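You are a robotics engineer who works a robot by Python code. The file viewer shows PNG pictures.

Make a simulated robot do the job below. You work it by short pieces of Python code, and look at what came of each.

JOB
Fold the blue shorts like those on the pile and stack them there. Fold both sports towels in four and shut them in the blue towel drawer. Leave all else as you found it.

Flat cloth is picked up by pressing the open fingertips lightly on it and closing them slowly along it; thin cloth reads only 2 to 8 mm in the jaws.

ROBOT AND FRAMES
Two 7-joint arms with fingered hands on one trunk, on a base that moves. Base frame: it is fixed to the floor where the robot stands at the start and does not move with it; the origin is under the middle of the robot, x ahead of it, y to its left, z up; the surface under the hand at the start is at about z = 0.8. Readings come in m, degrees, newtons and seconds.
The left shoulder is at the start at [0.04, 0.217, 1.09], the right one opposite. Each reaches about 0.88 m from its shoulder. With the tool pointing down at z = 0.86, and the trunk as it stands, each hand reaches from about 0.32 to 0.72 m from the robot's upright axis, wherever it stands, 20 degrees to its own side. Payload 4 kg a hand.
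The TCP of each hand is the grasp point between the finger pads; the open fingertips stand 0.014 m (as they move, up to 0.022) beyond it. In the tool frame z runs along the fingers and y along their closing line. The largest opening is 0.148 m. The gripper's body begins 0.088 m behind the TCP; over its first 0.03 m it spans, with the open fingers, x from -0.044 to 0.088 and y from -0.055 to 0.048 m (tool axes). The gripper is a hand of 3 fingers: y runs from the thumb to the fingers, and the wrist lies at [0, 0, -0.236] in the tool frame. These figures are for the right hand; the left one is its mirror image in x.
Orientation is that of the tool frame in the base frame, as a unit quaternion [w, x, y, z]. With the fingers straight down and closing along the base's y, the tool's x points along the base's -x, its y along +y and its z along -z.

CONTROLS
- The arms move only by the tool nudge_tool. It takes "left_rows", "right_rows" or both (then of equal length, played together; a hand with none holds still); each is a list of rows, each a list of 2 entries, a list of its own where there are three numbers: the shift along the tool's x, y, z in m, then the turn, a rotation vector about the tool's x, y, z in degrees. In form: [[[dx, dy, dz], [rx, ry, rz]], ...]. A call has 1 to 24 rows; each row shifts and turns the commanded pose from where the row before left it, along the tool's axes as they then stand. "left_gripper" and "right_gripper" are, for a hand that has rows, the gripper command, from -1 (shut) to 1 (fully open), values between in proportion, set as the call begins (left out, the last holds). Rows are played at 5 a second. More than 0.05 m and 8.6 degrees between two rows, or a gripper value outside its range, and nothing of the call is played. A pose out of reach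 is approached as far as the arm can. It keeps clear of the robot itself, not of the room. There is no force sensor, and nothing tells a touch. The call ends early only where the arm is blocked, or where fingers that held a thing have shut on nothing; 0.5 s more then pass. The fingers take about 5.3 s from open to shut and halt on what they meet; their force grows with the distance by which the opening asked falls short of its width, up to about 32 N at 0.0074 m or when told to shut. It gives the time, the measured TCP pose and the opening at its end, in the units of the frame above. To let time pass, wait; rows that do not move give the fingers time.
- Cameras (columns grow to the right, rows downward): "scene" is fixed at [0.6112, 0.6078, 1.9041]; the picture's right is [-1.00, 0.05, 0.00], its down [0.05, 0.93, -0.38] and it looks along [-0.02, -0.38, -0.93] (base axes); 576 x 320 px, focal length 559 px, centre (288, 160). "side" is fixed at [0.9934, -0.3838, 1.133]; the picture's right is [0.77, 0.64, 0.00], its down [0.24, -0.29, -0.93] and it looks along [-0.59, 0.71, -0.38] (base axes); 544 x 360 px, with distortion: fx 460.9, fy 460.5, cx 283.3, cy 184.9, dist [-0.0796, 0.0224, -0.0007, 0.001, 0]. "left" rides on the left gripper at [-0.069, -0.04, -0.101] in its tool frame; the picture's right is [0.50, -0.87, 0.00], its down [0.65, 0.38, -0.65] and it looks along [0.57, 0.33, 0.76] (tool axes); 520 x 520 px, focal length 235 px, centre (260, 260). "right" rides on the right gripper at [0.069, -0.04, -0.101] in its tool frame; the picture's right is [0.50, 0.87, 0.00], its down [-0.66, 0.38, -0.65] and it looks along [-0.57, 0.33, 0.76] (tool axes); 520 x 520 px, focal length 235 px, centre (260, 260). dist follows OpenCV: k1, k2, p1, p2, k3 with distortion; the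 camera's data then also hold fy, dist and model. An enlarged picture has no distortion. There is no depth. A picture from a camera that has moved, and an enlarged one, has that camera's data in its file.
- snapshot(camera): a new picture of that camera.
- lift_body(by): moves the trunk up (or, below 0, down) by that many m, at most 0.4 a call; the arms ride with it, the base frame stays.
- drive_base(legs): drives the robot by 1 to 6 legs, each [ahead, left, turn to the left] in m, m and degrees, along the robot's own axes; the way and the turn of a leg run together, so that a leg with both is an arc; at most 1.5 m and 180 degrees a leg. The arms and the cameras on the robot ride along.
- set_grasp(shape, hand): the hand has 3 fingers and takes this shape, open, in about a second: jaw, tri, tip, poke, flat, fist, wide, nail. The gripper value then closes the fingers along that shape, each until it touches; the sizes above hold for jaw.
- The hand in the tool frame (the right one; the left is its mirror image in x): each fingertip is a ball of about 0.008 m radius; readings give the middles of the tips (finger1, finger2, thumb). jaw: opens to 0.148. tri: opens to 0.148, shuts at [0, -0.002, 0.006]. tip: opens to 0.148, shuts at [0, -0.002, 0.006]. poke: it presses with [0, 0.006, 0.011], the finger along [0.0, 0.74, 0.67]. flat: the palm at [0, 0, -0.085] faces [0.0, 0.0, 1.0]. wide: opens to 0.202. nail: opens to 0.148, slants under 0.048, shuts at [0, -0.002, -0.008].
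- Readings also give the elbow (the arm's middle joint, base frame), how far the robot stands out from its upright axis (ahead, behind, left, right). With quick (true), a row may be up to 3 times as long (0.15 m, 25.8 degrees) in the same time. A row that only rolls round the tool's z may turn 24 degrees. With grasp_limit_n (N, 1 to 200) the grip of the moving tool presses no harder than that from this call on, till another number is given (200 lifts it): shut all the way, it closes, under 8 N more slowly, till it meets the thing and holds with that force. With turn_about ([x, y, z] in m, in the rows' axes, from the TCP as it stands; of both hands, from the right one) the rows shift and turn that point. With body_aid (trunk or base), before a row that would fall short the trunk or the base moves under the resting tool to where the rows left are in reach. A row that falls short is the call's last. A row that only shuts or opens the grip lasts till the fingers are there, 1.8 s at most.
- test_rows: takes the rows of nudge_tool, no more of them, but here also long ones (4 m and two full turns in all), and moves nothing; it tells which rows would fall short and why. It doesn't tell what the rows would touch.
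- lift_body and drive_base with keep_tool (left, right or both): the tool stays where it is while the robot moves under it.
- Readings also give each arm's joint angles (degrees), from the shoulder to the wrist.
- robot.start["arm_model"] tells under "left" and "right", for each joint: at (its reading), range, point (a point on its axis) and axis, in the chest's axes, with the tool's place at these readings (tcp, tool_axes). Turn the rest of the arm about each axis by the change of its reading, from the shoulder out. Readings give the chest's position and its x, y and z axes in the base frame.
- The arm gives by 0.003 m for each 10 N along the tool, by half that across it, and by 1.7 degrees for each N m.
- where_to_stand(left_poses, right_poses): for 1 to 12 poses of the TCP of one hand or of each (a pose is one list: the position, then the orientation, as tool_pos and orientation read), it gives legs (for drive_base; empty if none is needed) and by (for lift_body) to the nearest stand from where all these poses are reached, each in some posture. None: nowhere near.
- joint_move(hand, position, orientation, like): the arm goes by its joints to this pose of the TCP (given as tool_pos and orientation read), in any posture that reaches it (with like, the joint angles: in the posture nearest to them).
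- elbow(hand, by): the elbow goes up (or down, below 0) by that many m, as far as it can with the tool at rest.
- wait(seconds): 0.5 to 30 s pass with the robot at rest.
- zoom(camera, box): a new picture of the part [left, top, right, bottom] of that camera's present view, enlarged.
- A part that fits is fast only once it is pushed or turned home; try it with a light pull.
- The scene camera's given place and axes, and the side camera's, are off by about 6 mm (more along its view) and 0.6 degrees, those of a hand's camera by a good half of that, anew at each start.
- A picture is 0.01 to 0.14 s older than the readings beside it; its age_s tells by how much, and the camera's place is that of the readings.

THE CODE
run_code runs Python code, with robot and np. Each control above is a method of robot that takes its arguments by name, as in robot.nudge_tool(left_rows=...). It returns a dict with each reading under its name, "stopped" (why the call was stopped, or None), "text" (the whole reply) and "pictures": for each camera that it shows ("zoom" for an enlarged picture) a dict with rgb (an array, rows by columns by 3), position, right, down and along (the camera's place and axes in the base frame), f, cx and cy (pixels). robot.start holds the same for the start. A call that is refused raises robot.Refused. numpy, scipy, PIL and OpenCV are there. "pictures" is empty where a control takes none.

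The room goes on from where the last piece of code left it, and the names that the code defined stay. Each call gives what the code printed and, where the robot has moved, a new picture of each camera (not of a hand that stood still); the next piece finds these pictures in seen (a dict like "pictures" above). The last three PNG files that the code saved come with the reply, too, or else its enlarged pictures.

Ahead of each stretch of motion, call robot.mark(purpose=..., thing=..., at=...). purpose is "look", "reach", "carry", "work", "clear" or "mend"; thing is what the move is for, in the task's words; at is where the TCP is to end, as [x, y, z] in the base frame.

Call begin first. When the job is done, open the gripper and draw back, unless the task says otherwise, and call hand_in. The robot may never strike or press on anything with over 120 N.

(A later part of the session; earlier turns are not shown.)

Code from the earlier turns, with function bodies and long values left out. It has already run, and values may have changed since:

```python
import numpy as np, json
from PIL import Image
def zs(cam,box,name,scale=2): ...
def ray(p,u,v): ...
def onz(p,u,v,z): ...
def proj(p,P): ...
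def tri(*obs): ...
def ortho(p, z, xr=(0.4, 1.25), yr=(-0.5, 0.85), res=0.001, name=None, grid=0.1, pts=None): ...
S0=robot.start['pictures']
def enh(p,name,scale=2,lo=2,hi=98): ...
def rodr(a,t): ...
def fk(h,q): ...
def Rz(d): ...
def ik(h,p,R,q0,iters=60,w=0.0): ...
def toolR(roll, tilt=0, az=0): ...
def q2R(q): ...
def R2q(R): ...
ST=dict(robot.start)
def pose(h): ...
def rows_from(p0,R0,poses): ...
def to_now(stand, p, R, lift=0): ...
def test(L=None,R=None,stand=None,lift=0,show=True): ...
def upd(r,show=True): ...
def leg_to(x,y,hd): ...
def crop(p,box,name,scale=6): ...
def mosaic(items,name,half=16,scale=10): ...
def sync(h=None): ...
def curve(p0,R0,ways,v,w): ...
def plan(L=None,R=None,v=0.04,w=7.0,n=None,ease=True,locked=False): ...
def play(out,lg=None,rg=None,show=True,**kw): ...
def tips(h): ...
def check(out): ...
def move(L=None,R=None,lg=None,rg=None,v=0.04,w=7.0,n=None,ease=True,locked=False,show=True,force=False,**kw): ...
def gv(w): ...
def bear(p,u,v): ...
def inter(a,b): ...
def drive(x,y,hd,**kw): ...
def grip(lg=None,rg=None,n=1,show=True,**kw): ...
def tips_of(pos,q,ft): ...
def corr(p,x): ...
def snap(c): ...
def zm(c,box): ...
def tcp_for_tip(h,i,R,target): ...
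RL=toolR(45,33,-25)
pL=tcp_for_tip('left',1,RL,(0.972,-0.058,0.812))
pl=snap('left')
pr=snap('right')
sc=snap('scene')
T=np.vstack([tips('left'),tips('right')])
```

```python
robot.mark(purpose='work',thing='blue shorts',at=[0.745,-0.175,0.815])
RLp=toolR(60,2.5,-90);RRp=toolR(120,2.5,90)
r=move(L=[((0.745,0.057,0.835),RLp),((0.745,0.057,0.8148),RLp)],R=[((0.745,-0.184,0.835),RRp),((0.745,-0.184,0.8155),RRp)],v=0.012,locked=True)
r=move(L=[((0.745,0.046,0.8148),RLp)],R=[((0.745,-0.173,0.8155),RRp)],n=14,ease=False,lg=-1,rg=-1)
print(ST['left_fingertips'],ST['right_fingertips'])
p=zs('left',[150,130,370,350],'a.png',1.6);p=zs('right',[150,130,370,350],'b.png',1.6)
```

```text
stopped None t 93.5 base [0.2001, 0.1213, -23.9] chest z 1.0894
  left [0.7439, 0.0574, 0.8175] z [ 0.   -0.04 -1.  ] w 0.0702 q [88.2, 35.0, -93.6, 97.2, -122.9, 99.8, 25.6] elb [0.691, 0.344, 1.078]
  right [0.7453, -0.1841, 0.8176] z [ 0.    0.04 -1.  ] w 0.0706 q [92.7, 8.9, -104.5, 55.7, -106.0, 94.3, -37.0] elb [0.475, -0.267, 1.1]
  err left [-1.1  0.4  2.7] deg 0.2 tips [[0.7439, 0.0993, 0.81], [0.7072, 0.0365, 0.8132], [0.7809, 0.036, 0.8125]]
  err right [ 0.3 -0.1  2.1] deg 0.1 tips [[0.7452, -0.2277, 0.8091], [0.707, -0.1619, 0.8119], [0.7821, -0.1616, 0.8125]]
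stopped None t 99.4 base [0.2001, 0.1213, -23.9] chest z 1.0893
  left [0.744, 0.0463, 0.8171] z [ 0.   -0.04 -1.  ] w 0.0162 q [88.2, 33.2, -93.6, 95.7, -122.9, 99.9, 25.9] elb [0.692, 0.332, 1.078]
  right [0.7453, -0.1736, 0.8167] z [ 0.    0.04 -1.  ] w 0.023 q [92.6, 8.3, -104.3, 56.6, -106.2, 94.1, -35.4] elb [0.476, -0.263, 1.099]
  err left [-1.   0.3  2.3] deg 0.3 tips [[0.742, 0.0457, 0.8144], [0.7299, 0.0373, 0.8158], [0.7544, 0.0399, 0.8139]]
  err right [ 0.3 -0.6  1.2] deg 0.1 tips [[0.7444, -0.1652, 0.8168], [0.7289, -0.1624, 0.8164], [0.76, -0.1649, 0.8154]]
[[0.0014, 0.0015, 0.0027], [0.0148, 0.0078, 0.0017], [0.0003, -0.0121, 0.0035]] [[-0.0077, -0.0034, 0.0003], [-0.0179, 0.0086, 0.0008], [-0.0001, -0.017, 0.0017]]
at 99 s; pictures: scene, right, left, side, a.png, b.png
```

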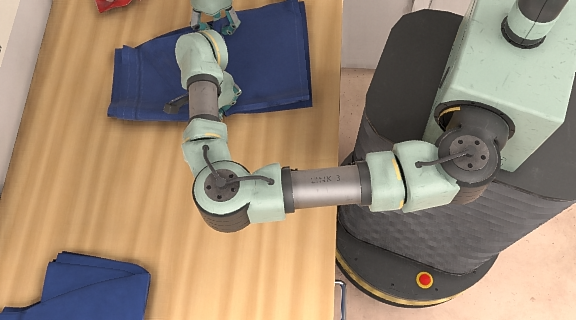

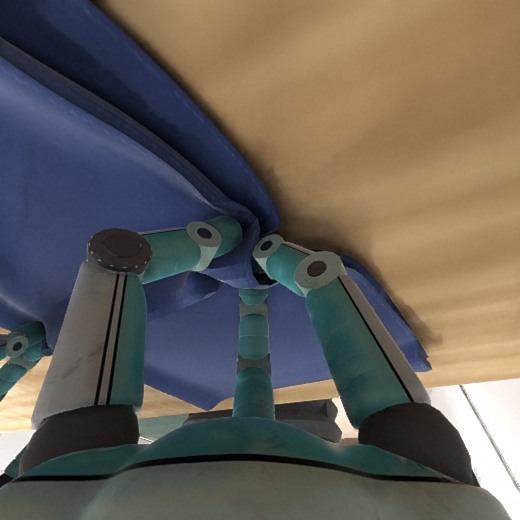

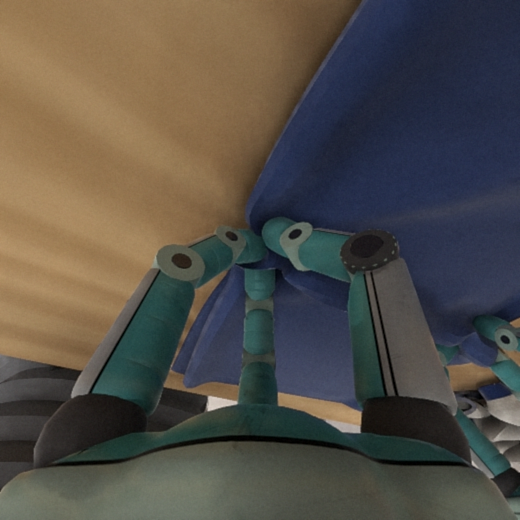

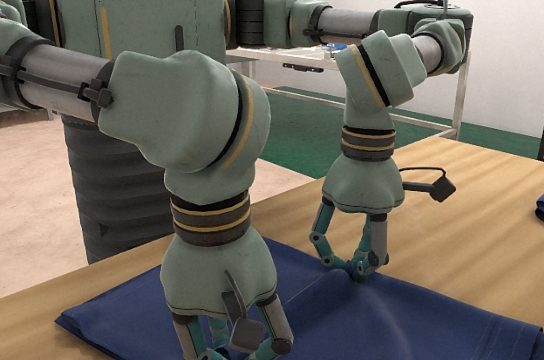

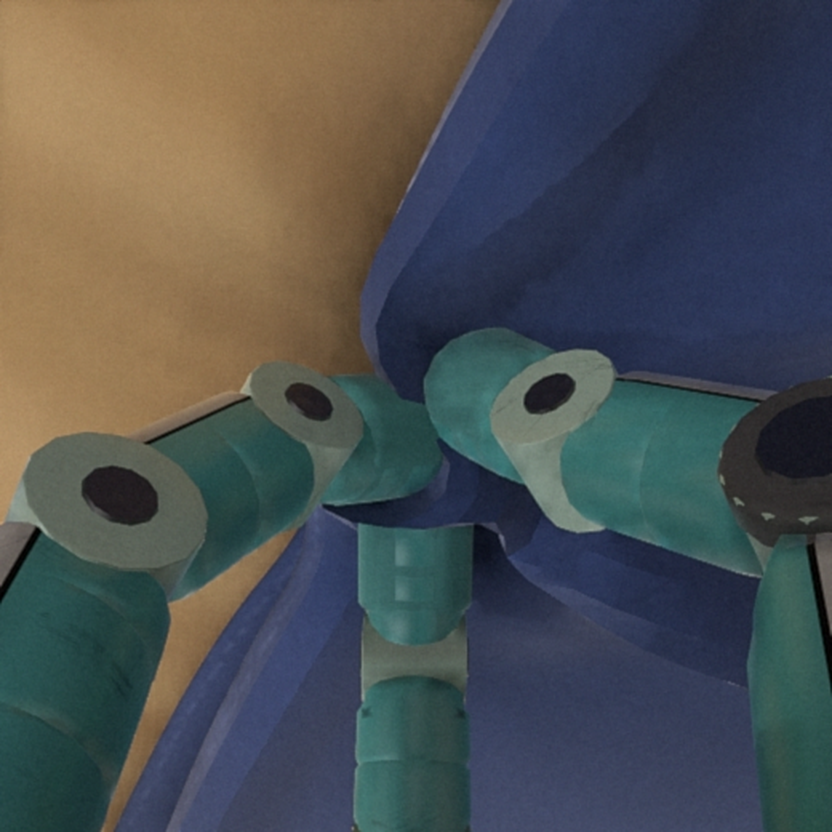

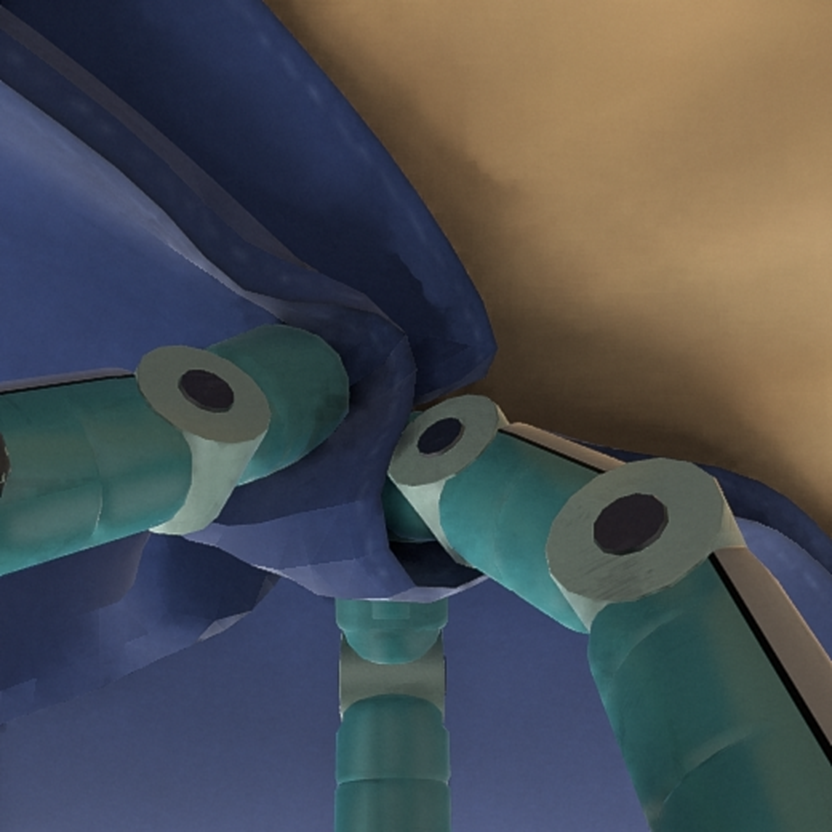

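```python
robot.mark(purpose='carry',thing='blue shorts',at=[0.745,-0.175,1.09])
r=move(L=[((0.745,0.048,0.85),toolR(60,3,-60)),((0.745,0.049,0.93),toolR(60,12,0))],R=[((0.745,-0.175,0.85),toolR(120,3,60)),((0.745,-0.176,0.93),toolR(120,12,0))],v=0.016,locked=True)
```

```text
stopped None t 101.8 base [0.2001, 0.1213, -23.9] chest z 1.0893
  left [0.7442, 0.0492, 0.931] z [ 0.2   0.   -0.98] w 0.0158 q [103.4, 32.4, -95.1, 104.1, -126.1, 109.9, 29.4] elb [0.685, 0.33, 1.163]
  right [0.7454, -0.1761, 0.9301] z [ 0.21  0.   -0.98] w 0.0068 q [103.8, 16.2, -100.6, 74.9, -109.7, 91.9, -23.1] elb [0.442, -0.303, 1.17]
  err left [-0.8  0.2  1. ] deg 0.3 tips [[0.7424, 0.0495, 0.9263], [0.7307, 0.0403, 0.9264], [0.755, 0.0429, 0.9297]]
  err right [ 0.4 -0.1  0.1] deg 0.1 tips [[0.7417, -0.1569, 0.9366], [0.7344, -0.1751, 0.9277], [0.7556, -0.1713, 0.9288]]
at 102 s; pictures: scene, right, left, side
```

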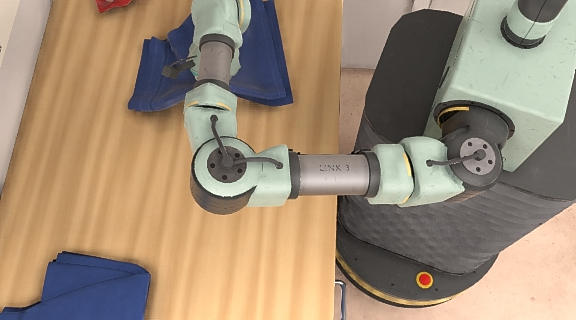

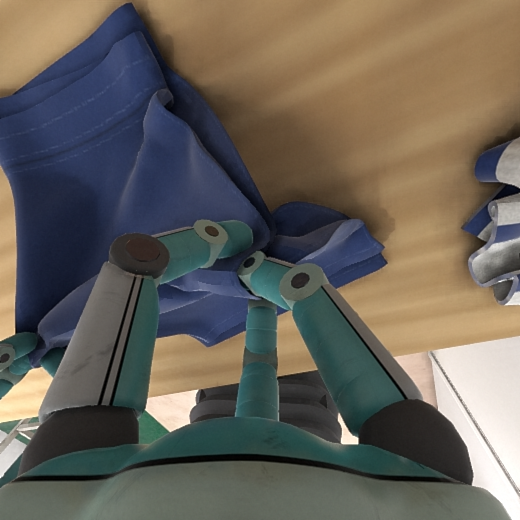

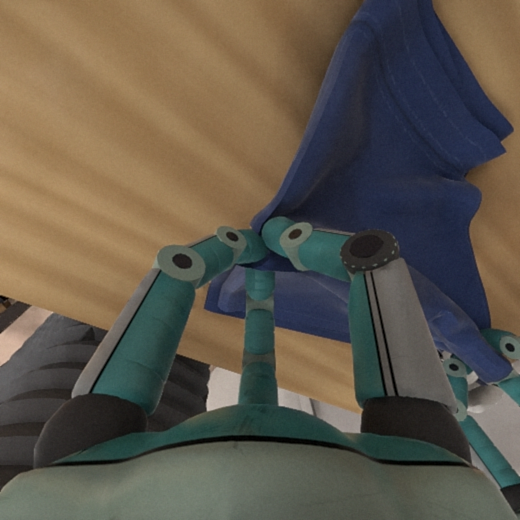

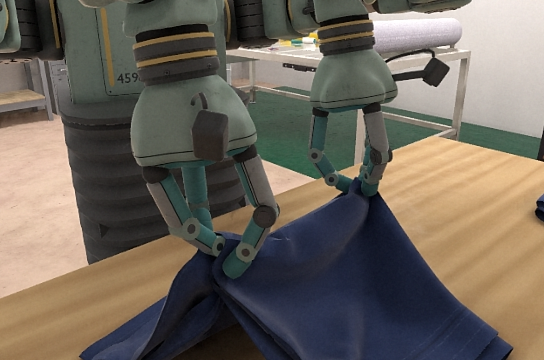

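```python
p=zs('side',[70,190,330,360],'a.png',2.5);p=zs('right',[150,150,400,370],'b.png',1.8)
```

```text
at 103 s; pictures: a.png, b.png
```

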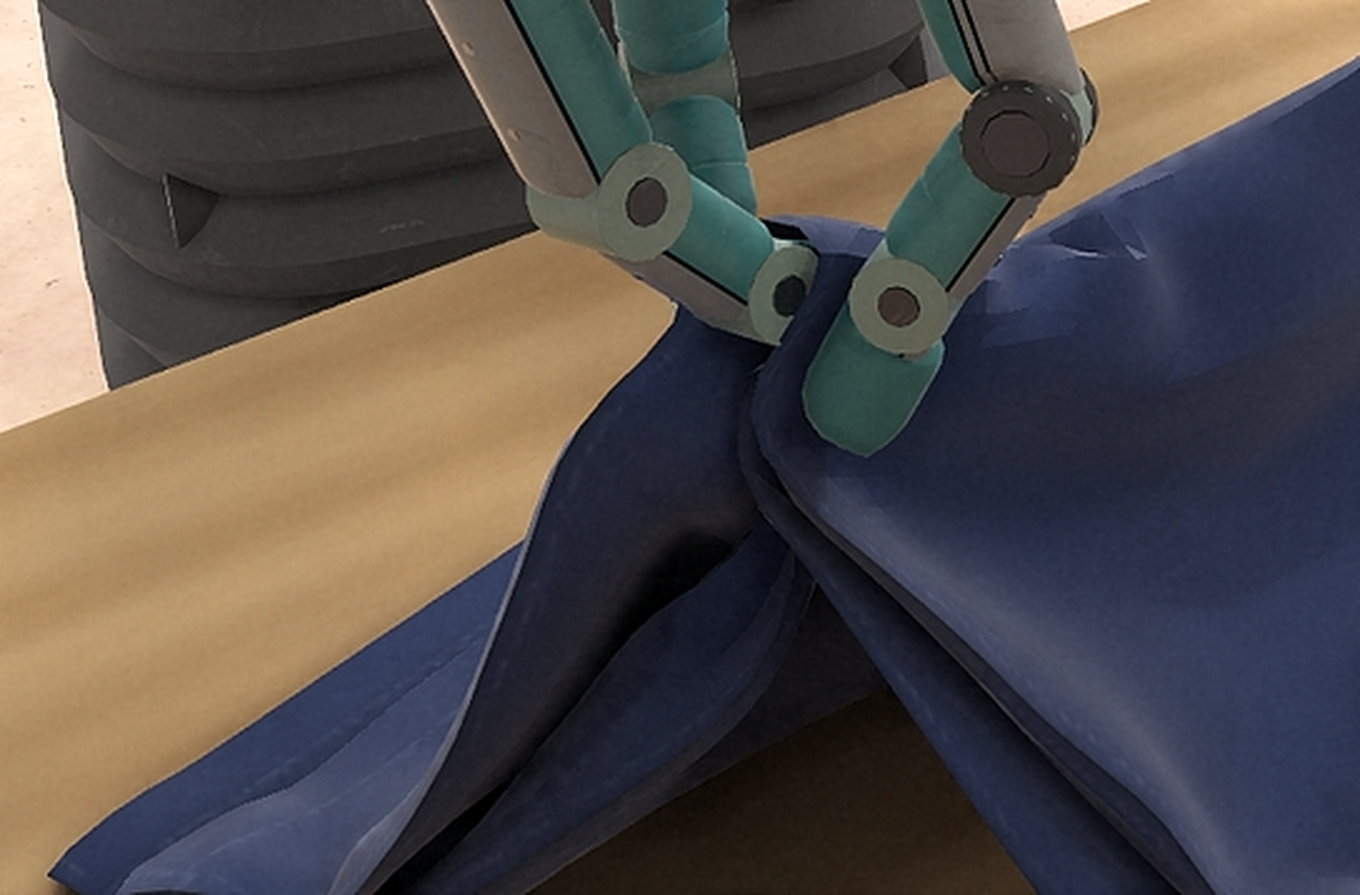

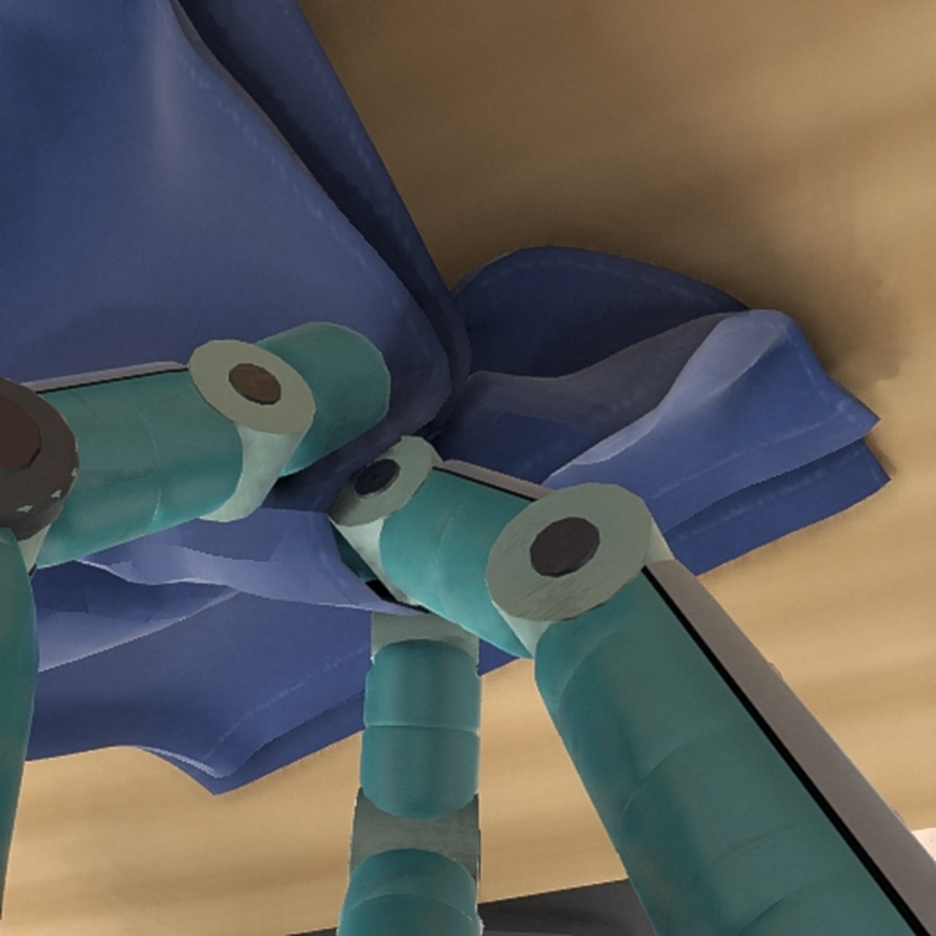

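```python
r=move(L=[((0.745,0.049,1.02),toolR(60,30,0)),((0.75,0.049,1.115),toolR(60,50,0))],R=[((0.745,-0.177,1.02),toolR(120,30,0)),((0.75,-0.177,1.115),toolR(120,50,0))],v=0.025,w=5,locked=True)
pz=zm('scene',[315,265,375,320]);Image.fromarray(pz['rgb']).resize((1152,640)).save('a.png')
print(pz['rgb'].shape)
p=zs('side',[100,0,400,300],'b.png',2.5)
```

```text
stopped None t 105.5 base [0.2001, 0.1213, -23.9] chest z 1.0893
  left [0.7491, 0.0486, 1.1163] z [ 0.76 -0.   -0.64] w 0.0158 q [129.3, 26.9, -102.3, 118.2, -144.3, 120.3, 37.9] elb [0.627, 0.322, 1.3]
  right [0.7487, -0.1769, 1.1147] z [ 0.77  0.   -0.64] w 0.009 q [113.1, 30.9, -89.3, 102.3, -129.3, 77.5, 3.3] elb [0.363, -0.3639, 1.22]
  err left [-0.9 -0.4  1.3] deg 0.2 tips [[0.7506, 0.0489, 1.1118], [0.7413, 0.0397, 1.1044], [0.757, 0.0427, 1.1219]]
  err right [-1.3  0.1 -0.3] deg 0.2 tips [[0.7416, -0.1575, 1.1163], [0.7421, -0.1765, 1.1053], [0.7559, -0.1713, 1.1198]]
(320, 576, 3)
at 106 s; pictures: scene, right, left, side, a.png, b.png
```

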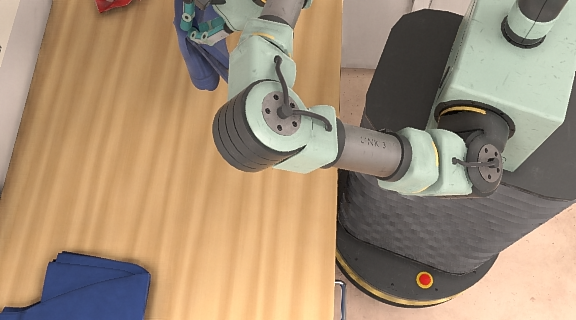

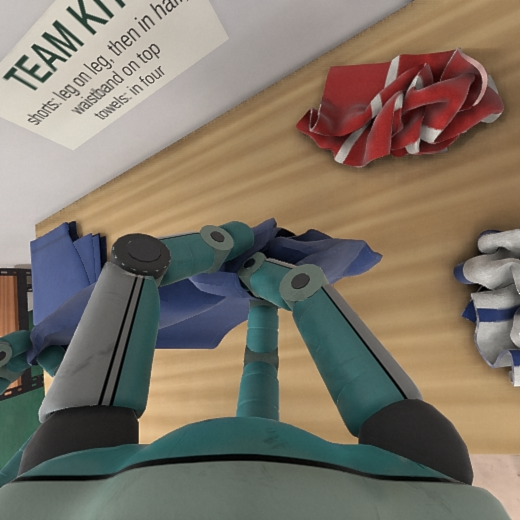

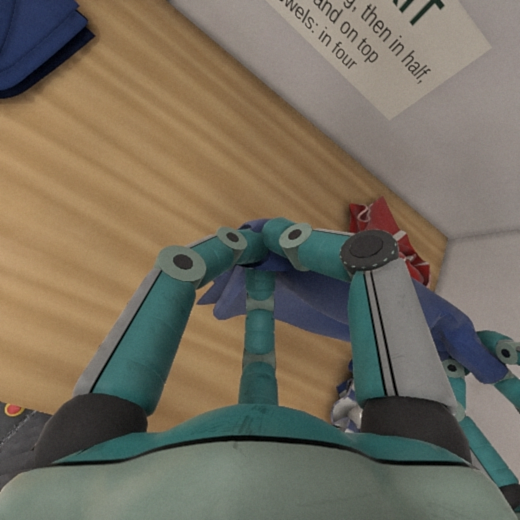

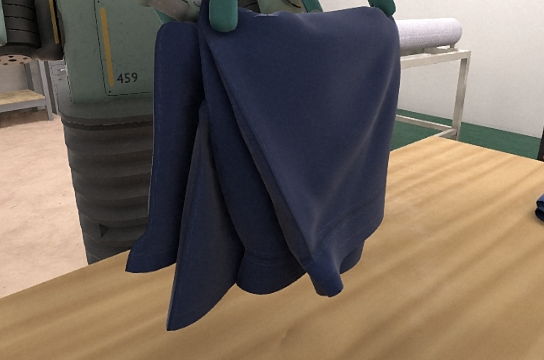

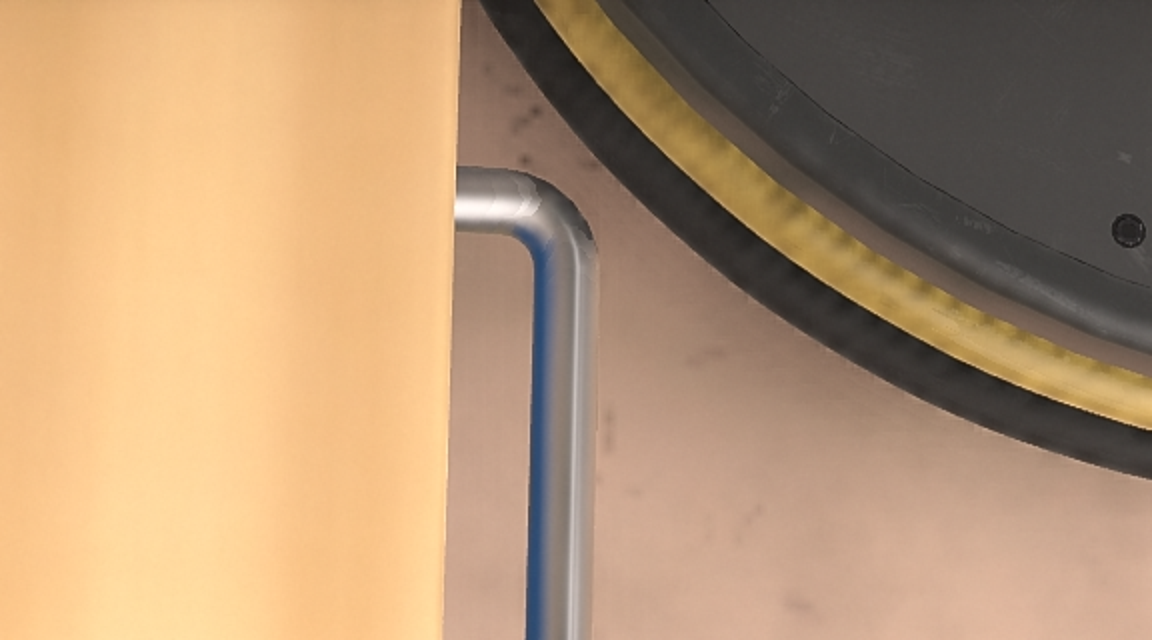

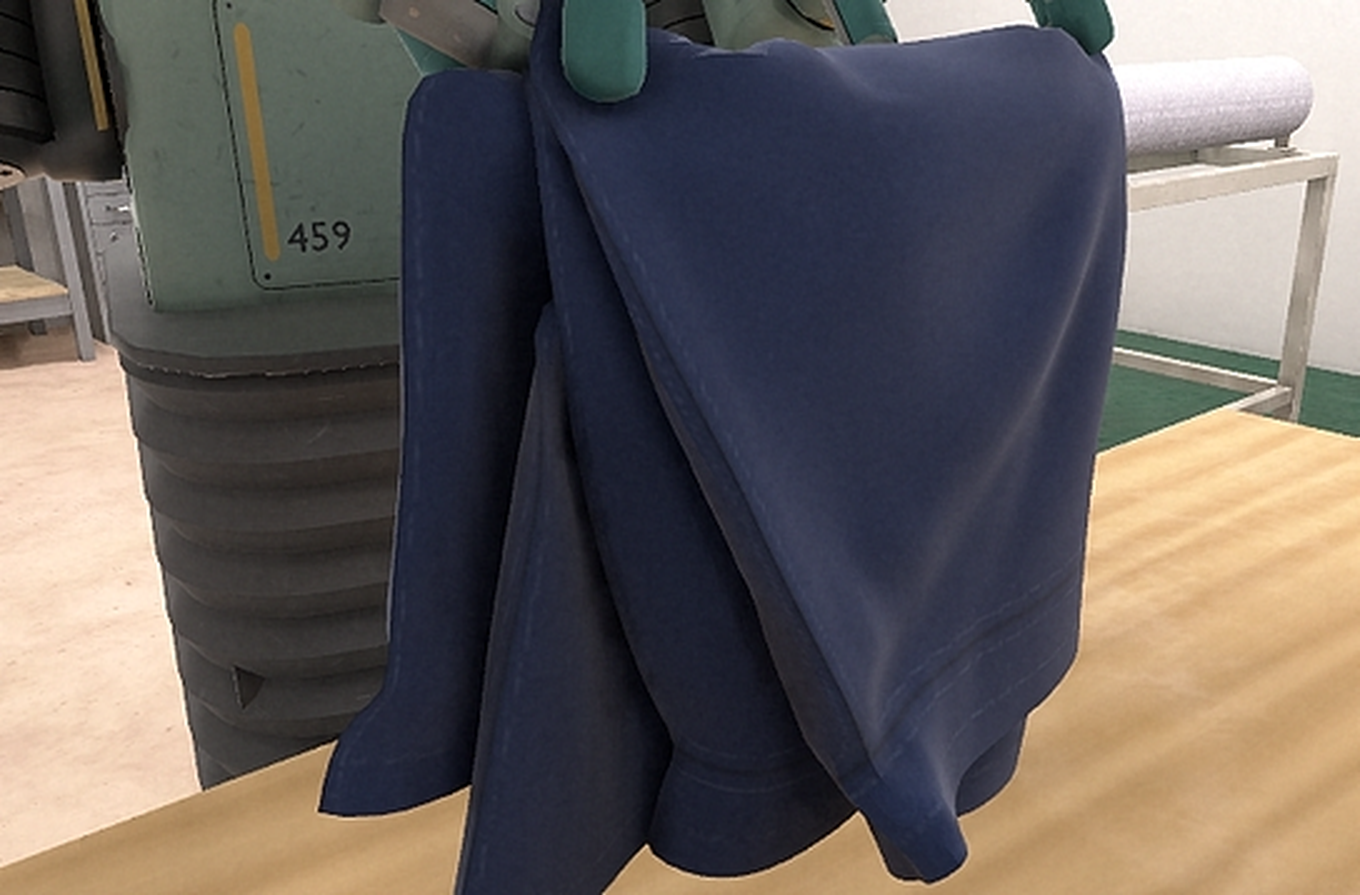

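```python
pr=snap('right');pl=snap('left');sd=snap('side');sc=snap('scene')
PR_tow=pr
ZR=zm('right',[280,20,520,200]);Image.fromarray(ZR['rgb']).resize((1040,1040),Image.LANCZOS).save('a.png')
ortho(pr,0.83,xr=(0.4,1.25),yr=(-0.65,0.0),res=0.0008,name='b.png')
# handle
print('handle',tri((pz,560/2,215/2),(S0['left'],(-0+708/1040*280),(-20+335/1040*280))))
# ends
print('inner hem',tri((sd,167,330),(pr,383,257)),tri((sd,126,272),(pr,383,257)))
mosaic([(sc,205,90),(sc,176,45),(sd,335,293),(sd,383,225),(pr,275,220),(pl,196,303),(pr,383,257),(pl,215,318)],'c.png',half=40,scale=4)
```

```text
handle (array([0.4978392 , 0.40402666, 0.70342983]), [0.00832387654832866, 0.008323876548328592])
inner hem (array([ 0.74113016, -0.24426075,  0.90235695]), [0.012779369431948512, 0.012779369431948783]) (array([ 0.7309781 , -0.2492436 ,  0.95246454]), [0.0003088279464144053, 0.0003088279464143013])
at 109 s; pictures: a.png, b.png, c.png
```

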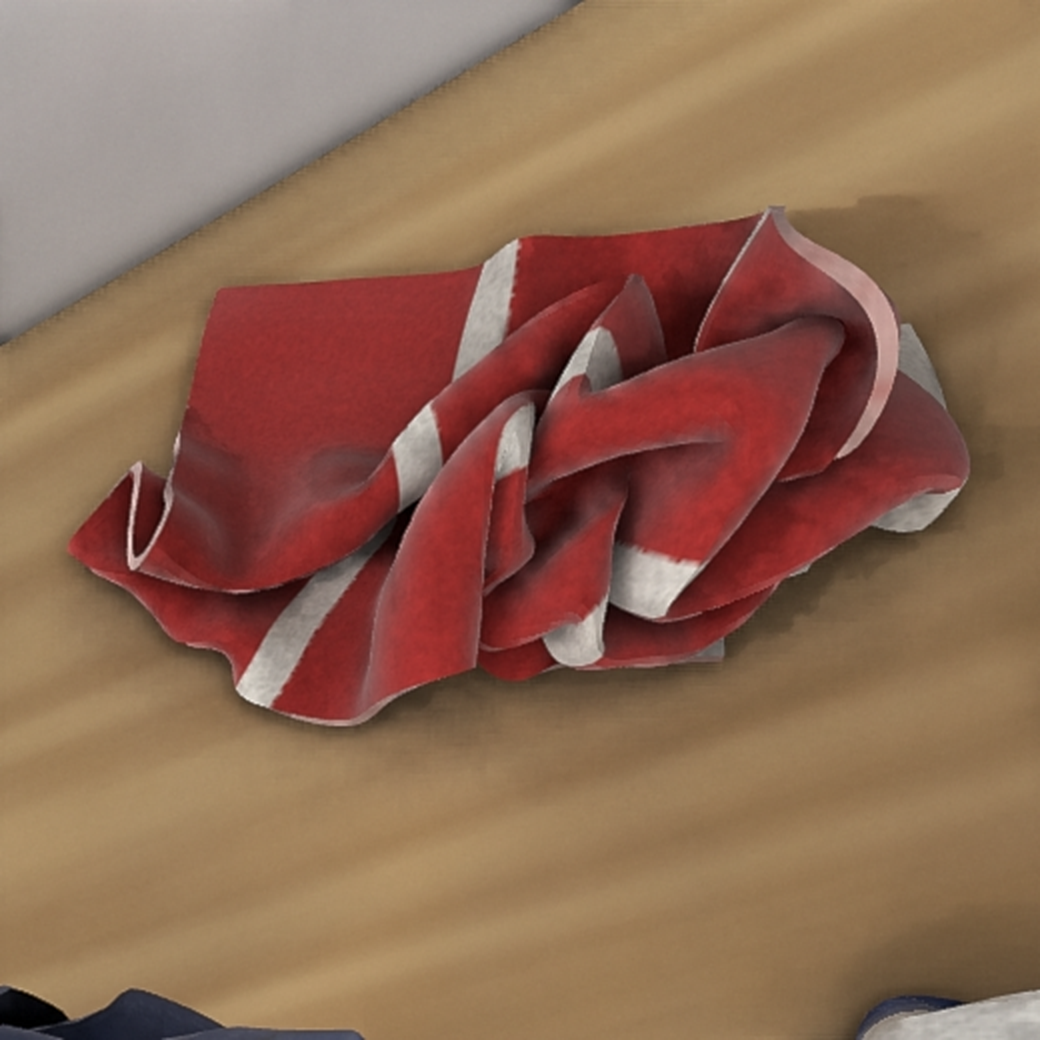

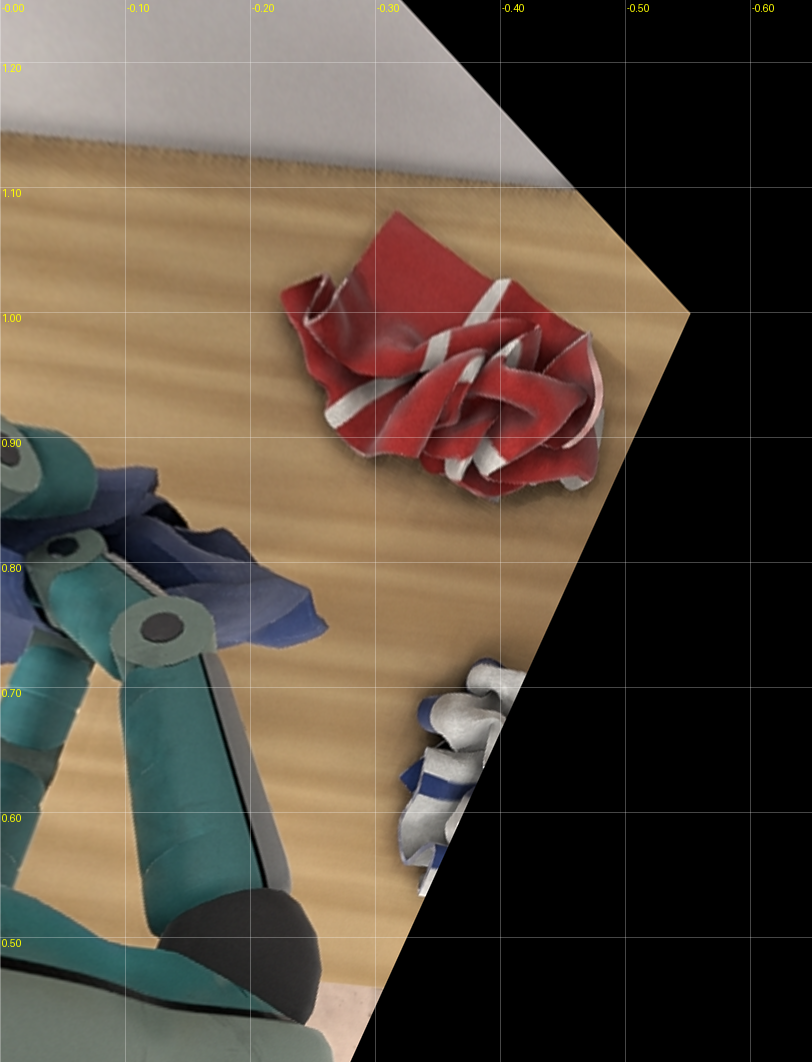

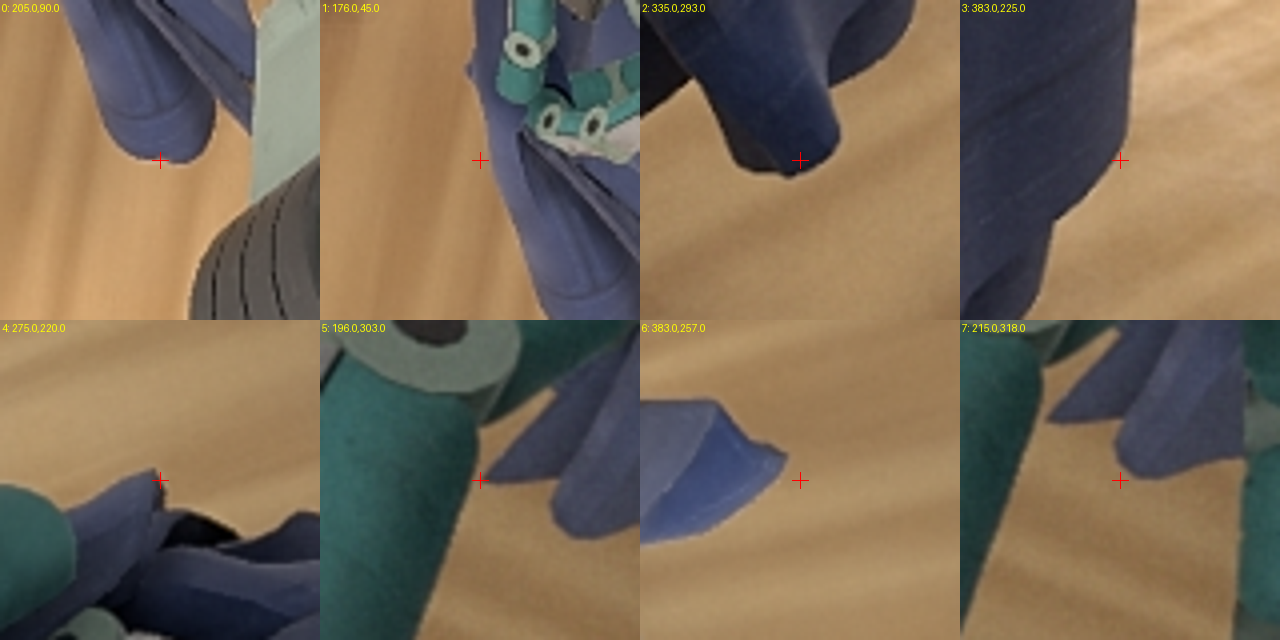

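```python
u=np.array([np.cos(np.radians(-5.5)),np.sin(np.radians(-5.5)),0])
FL=np.array([0.915,0.652,0]);FR=np.array([0.893,0.427,0])
def dr(F,s,z): return F+u*s+[0,0,z]
def drape(s0,t0):
    S=[(s0,1.10,t0),(s0-0.02,1.06,t0-2),(0.11,0.965,66),(0.0,0.856,55)]
    return [(dr(FL,s,z),toolR(54.5,t,-5.5)) for s,z,t in S],[(dr(FR,s,z),toolR(114.5,t,-5.5)) for s,z,t in S]
stP=(0.248,0.602,-5.5)
for s0,t0 in[(0.235,80),(0.225,75),(0.24,88)]:
    Lw,Rw=drape(s0,t0);print(s0,t0);test(L=Lw,R=Rw,stand=stP)
```

```text
0.235 80
left hand would fall short: row 4 (row 4: joint 3, 5 at its end (1 is at the shoulder); short by 0.076 m and 5.0 degrees; another posture of the arm reaches the last pose; with body_aid the robot looks for a place from which the rows are in reach)
right hand would fall short: row 4 (row 4: joint 3, 5 at its end (1 is at the shoulder); short by 0.074 m and 5.0 degrees; another posture of the arm reaches the last pose; with body_aid the robot looks for a place from which the rows are in reach)
left fingertips at the last pose, as now bent (base frame): [[0.85, -0.042, 0.852], [0.839, -0.047, 0.845], [0.854, -0.049, 0.862]]
right fingertips at the last pose, as now bent (base frame): [[0.759, -0.227, 0.858], [0.751, -0.246, 0.847], [0.766, -0.247, 0.862]]
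0.225 75
left hand would fall short: row 4 (row 4: joint 3, 5 at its end (1 is at the shoulder); short by 0.076 m and 5.0 degrees; another posture of the arm reaches the last pose; with body_aid the robot looks for a place from which the rows are in reach)
right hand would fall short: row 4 (row 4: joint 3, 5 at its end (1 is at the shoulder); short by 0.074 m and 5.0 degrees; another posture of the arm reaches the last pose; with body_aid the robot looks for a place from which the rows are in reach)
left fingertips at the last pose, as now bent (base frame): [[0.85, -0.042, 0.852], [0.839, -0.047, 0.845], [0.854, -0.049, 0.862]]
right fingertips at the last pose, as now bent (base frame): [[0.759, -0.227, 0.858], [0.752, -0.246, 0.848], [0.766, -0.247, 0.862]]
0.24 88
left hand would fall short: row 2, 3, 4 (row 2: joint 3, 5 at its end (1 is at the shoulder); short by 0.021 m and 1.0 degrees; another posture of the arm reaches the last pose; with body_aid the robot looks for a place from which the rows are in reach)
right hand would fall short: row 2, 3, 4 (row 2: joint 3, 5 at its end (1 is at the shoulder); short by 0.021 m and 1.0 degrees; another posture of the arm reaches the last pose; with body_aid the robot looks for a place from which the rows are in reach)
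left fingertips at the last pose, as now bent (base frame): [[0.85, -0.042, 0.852], [0.839, -0.047, 0.845], [0.854, -0.049, 0.862]]
right fingertips at the last pose, as now bent (base frame): [[0.759, -0.227, 0.858], [0.751, -0.246, 0.847], [0.766, -0.247, 0.862]]
at 109 s; pictures: scene, side
```

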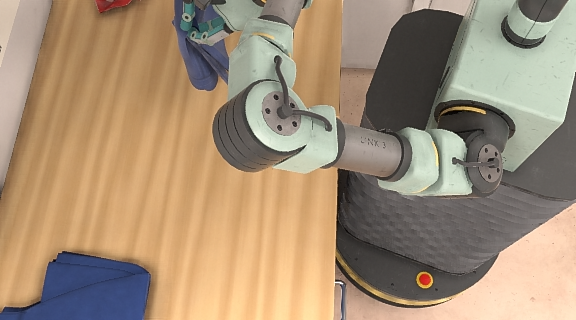

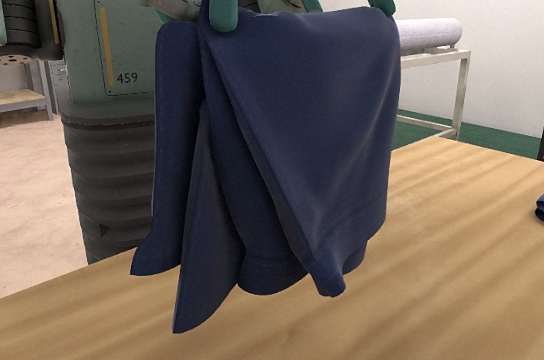

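```python
def drape(s0,t0,t1,t2,toe):
    S=[(s0,1.10,t0),(s0-0.02,1.06,t0-2),(0.11,0.965,t1),(0.0,0.856,t2)]
    return [(dr(FL,s,z),toolR(54.5,t,-5.5-toe)) for s,z,t in S],[(dr(FR,s,z),toolR(114.5,t,-5.5+toe)) for s,z,t in S]
for a in[(0.235,75,55,35,0),(0.235,70,52,35,0),(0.235,75,58,45,10),(0.235,75,58,45,-10),(0.225,68,50,40,0),(0.235,75,58,45,20),(0.235,75,58,45,-18),(0.235,72,55,40,8)]:
    Lw,Rw=drape(*a);r=test(L=Lw,R=Rw,stand=stP,show=False);print(a,r['text'].split('\n')[0][:170])
```

```text
(0.235, 75, 55, 35, 0) every row is in reach
(0.235, 70, 52, 35, 0) every row is in reach
(0.235, 75, 58, 45, 10) every row is in reach
(0.235, 75, 58, 45, -10) every row is in reach
(0.225, 68, 50, 40, 0) every row is in reach
(0.235, 75, 58, 45, 20) every row is in reach
(0.235, 75, 58, 45, -18) left hand would fall short: row 1, 2 (row 1: the arm would meet the other arm; short by 0.054 m and 5.0 degrees; another posture of the arm reaches the last pose; with bo
(0.235, 72, 55, 40, 8) every row is in reach
at 109 s; pictures: scene, side
```

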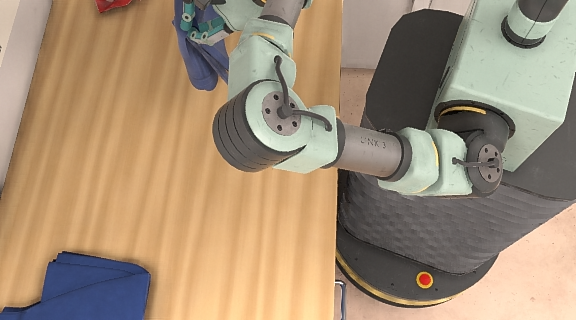

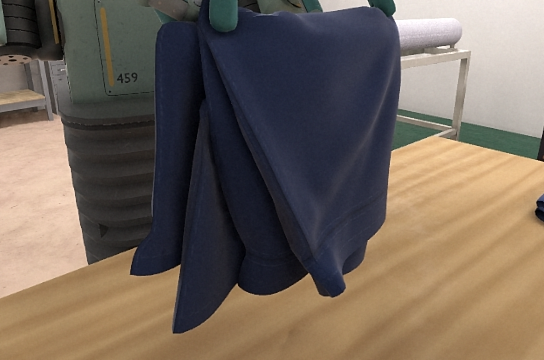

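```python
def legs_via(pts):
    save=list(ST['robot x, y, heading']);L=[]
    for q in pts: L.append(leg_to(*q));ST['robot x, y, heading']=list(q)
    ST['robot x, y, heading']=save;return L
Lw,Rw=drape(0.235,75,58,45,3)
robot.mark(purpose='carry',thing='blue shorts',at=Rw[0][0].round(3).tolist())
r=upd(robot.drive_base(legs=legs_via([(0.205,0.31,-8),(0.245,0.602,-5.5)])));sync()
if not r['stopped']:
    r=move(L=[(Lw[0][0]+[0,0,0.012],Lw[0][1])],R=[(Rw[0][0]+[0,0,0.012],Rw[0][1])],v=0.022,w=4,locked=True)
```

```text
stopped None t 113.1 base [0.2394, 0.6018, -4.7] chest z 1.0893
  left [0.7831, 0.7131, 1.1161] z [ 0.72  0.25 -0.65] w 0.0155 q [129.4, 27.1, -102.4, 118.2, -144.3, 120.3, 37.9] elb [0.578, 0.931, 1.3]
  right [0.8568, 0.4992, 1.1147] z [ 0.72  0.25 -0.64] w 0.0079 q [113.1, 30.9, -89.3, 102.2, -129.3, 77.5, 3.3] elb [0.553, 0.195, 1.22]
stopped None t 117.7 base [0.2394, 0.6017, -4.7] chest z 1.0899
  left [1.1542, 0.6276, 1.112] z [ 0.96 -0.14 -0.26] w 0.0155 q [97.9, -0.8, -90.1, 18.5, -130.7, 31.4, 1.5] elb [0.658, 0.748, 1.141]
  right [1.1309, 0.4034, 1.1119] z [ 0.96 -0.04 -0.26] w 0.0076 q [96.3, 4.9, -82.4, 29.2, -146.3, 37.9, 6.8] elb [0.627, 0.35, 1.135]
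  err left [ 5.3 -1.9  0. ] deg 0.1 tips [[1.1574, 0.6273, 1.1085], [1.1509, 0.6183, 1.0984], [1.1582, 0.6216, 1.1208]]
  err right [ 4.  -1.1 -0.1] deg 0.1 tips [[1.125, 0.4233, 1.1114], [1.128, 0.4035, 1.1007], [1.1356, 0.4084, 1.1198]]
at 118 s; pictures: scene, right, left, side
```

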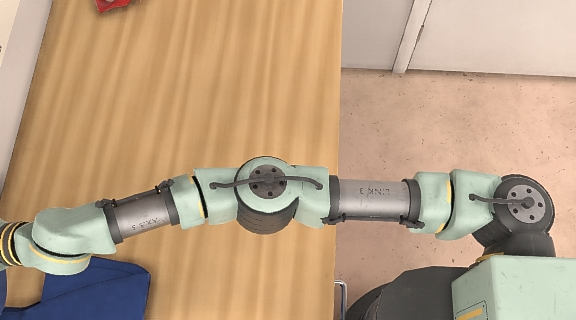

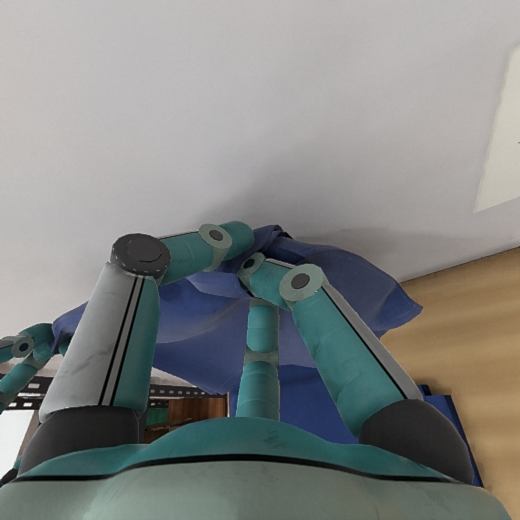

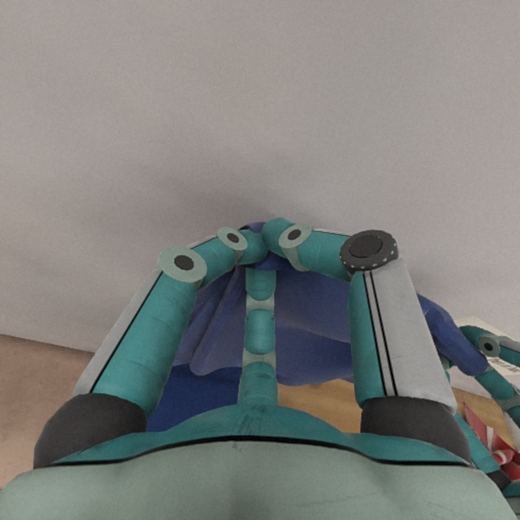

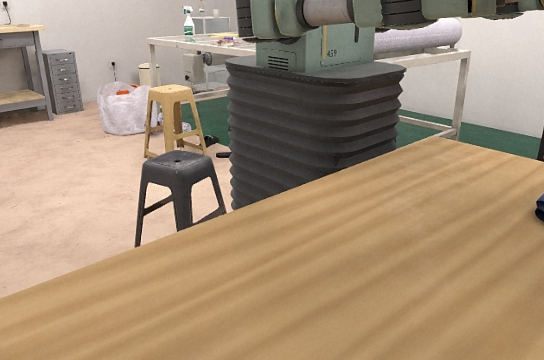

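```python
robot.mark(purpose='carry',thing='blue shorts',at=Rw[-1][0].round(3).tolist())
def dw(s,z,t): return (dr(FL,s,z),toolR(54.5,t,-8.5)),(dr(FR,s,z),toolR(114.5,t,-2.5))
W=[dw(0.233,1.08,74),dw(0.205,1.045,71),dw(0.125,0.975,60)]
r=move(L=[w[0] for w in W],R=[w[1] for w in W],v=0.016,w=3,locked=True)
p=zs('scene',[0,200,200,320],'a.png',2)
```

```text
stopped None t 121.8 base [0.2394, 0.6017, -4.7] chest z 1.0895
  left [1.0398, 0.6397, 0.975] z [ 0.85 -0.13 -0.51] w 0.0155 q [99.3, 20.5, -105.9, 74.8, -152.2, 57.7, 33.7] elb [0.657, 0.884, 1.139]
  right [1.0176, 0.4144, 0.9747] z [ 0.87 -0.03 -0.5 ] w 0.0076 q [91.9, 23.5, -92.3, 76.8, -160.1, 65.7, 24.4] elb [0.601, 0.235, 1.101]
  err left [ 0.4 -0.3  0. ] deg 0.4 tips [[1.042, 0.6395, 0.9708], [1.033, 0.631, 0.9623], [1.0459, 0.6333, 0.9822]]
  err right [ 0.2 -0.6 -0.3] deg 0.2 tips [[1.0117, 0.4343, 0.976], [1.0119, 0.4146, 0.9647], [1.0242, 0.4193, 0.9812]]
at 122 s; pictures: scene, right, left, side, a.png
```

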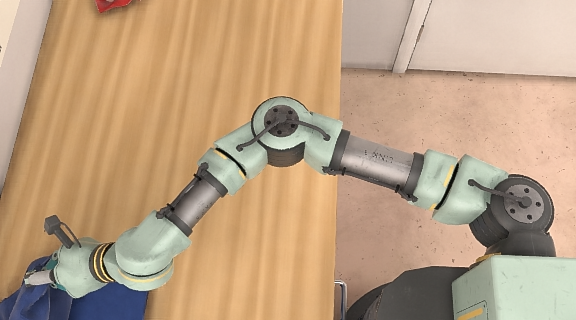

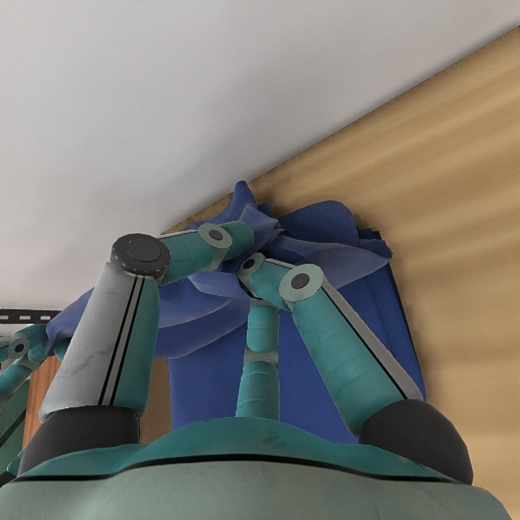

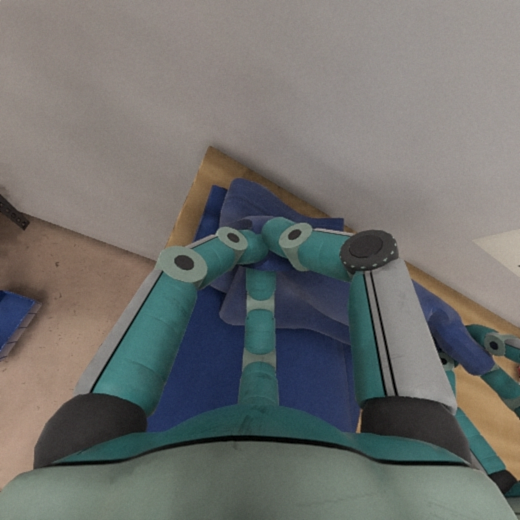

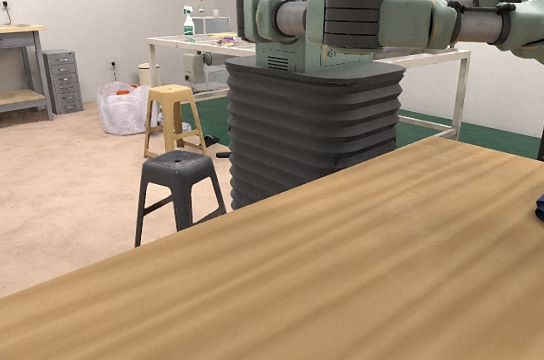

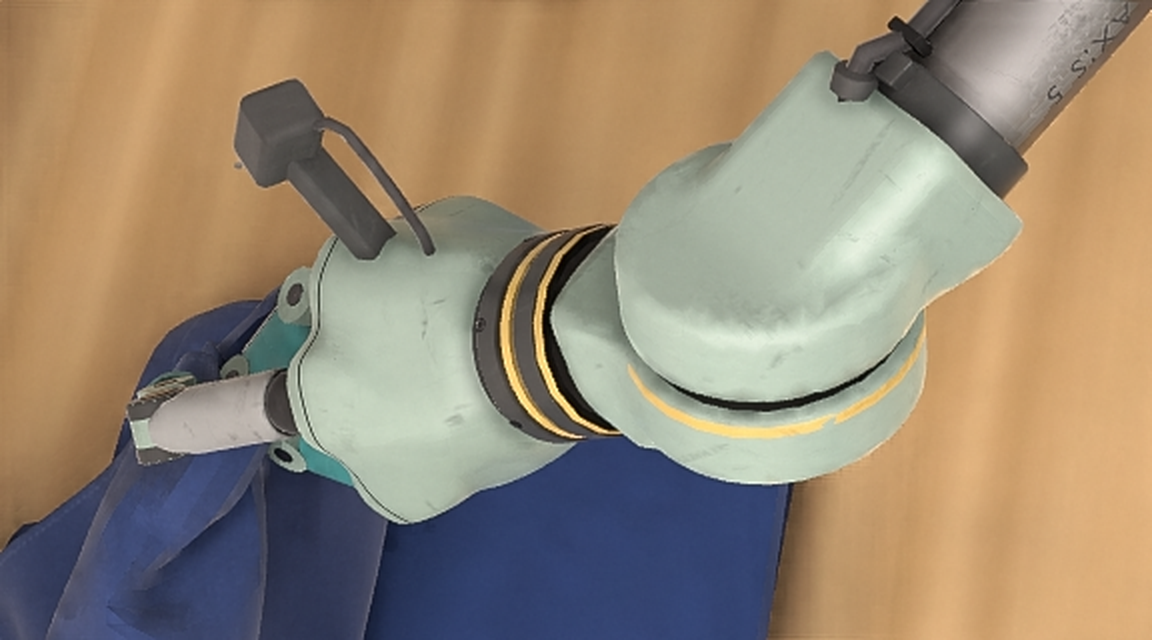

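```python
W=[dw(0.06,0.92,51),dw(0.0,0.862,44)]
r=move(L=[w[0] for w in W],R=[w[1] for w in W],v=0.016,w=3,locked=True)
p=zs('scene',[0,200,200,320],'a.png',2)
pl=snap('left');pr=snap('right')
ortho(pl,0.845,xr=(0.75,1.25),yr=(0.25,0.8),res=0.0006,name='b.png',grid=0.05)
ortho(pr,0.845,xr=(0.75,1.25),yr=(0.25,0.8),res=0.0006,name='c.png',grid=0.05)
```

```text
stopped None t 124.6 base [0.2394, 0.6017, -4.7] chest z 1.0895
  left [0.9155, 0.6512, 0.862] z [ 0.69 -0.1  -0.72] w 0.0155 q [96.4, 26.9, -110.0, 98.4, -153.5, 71.5, 39.1] elb [0.649, 0.925, 1.118]
  right [0.8935, 0.4266, 0.8625] z [ 0.69 -0.03 -0.72] w 0.0065 q [88.2, 30.1, -97.6, 99.7, -160.1, 81.0, 29.3] elb [0.581, 0.197, 1.076]
  err left [ 0.5 -0.8  0. ] deg 0.1 tips [[0.9165, 0.6512, 0.8574], [0.9066, 0.6419, 0.8536], [0.9232, 0.6446, 0.867]]
  err right [ 0.5 -0.4  0.5] deg 0.2 tips [[0.8875, 0.4473, 0.8665], [0.8853, 0.4269, 0.8544], [0.9016, 0.4314, 0.867]]
at 125 s; pictures: scene, right, left, side, a.png, b.png, c.png
```

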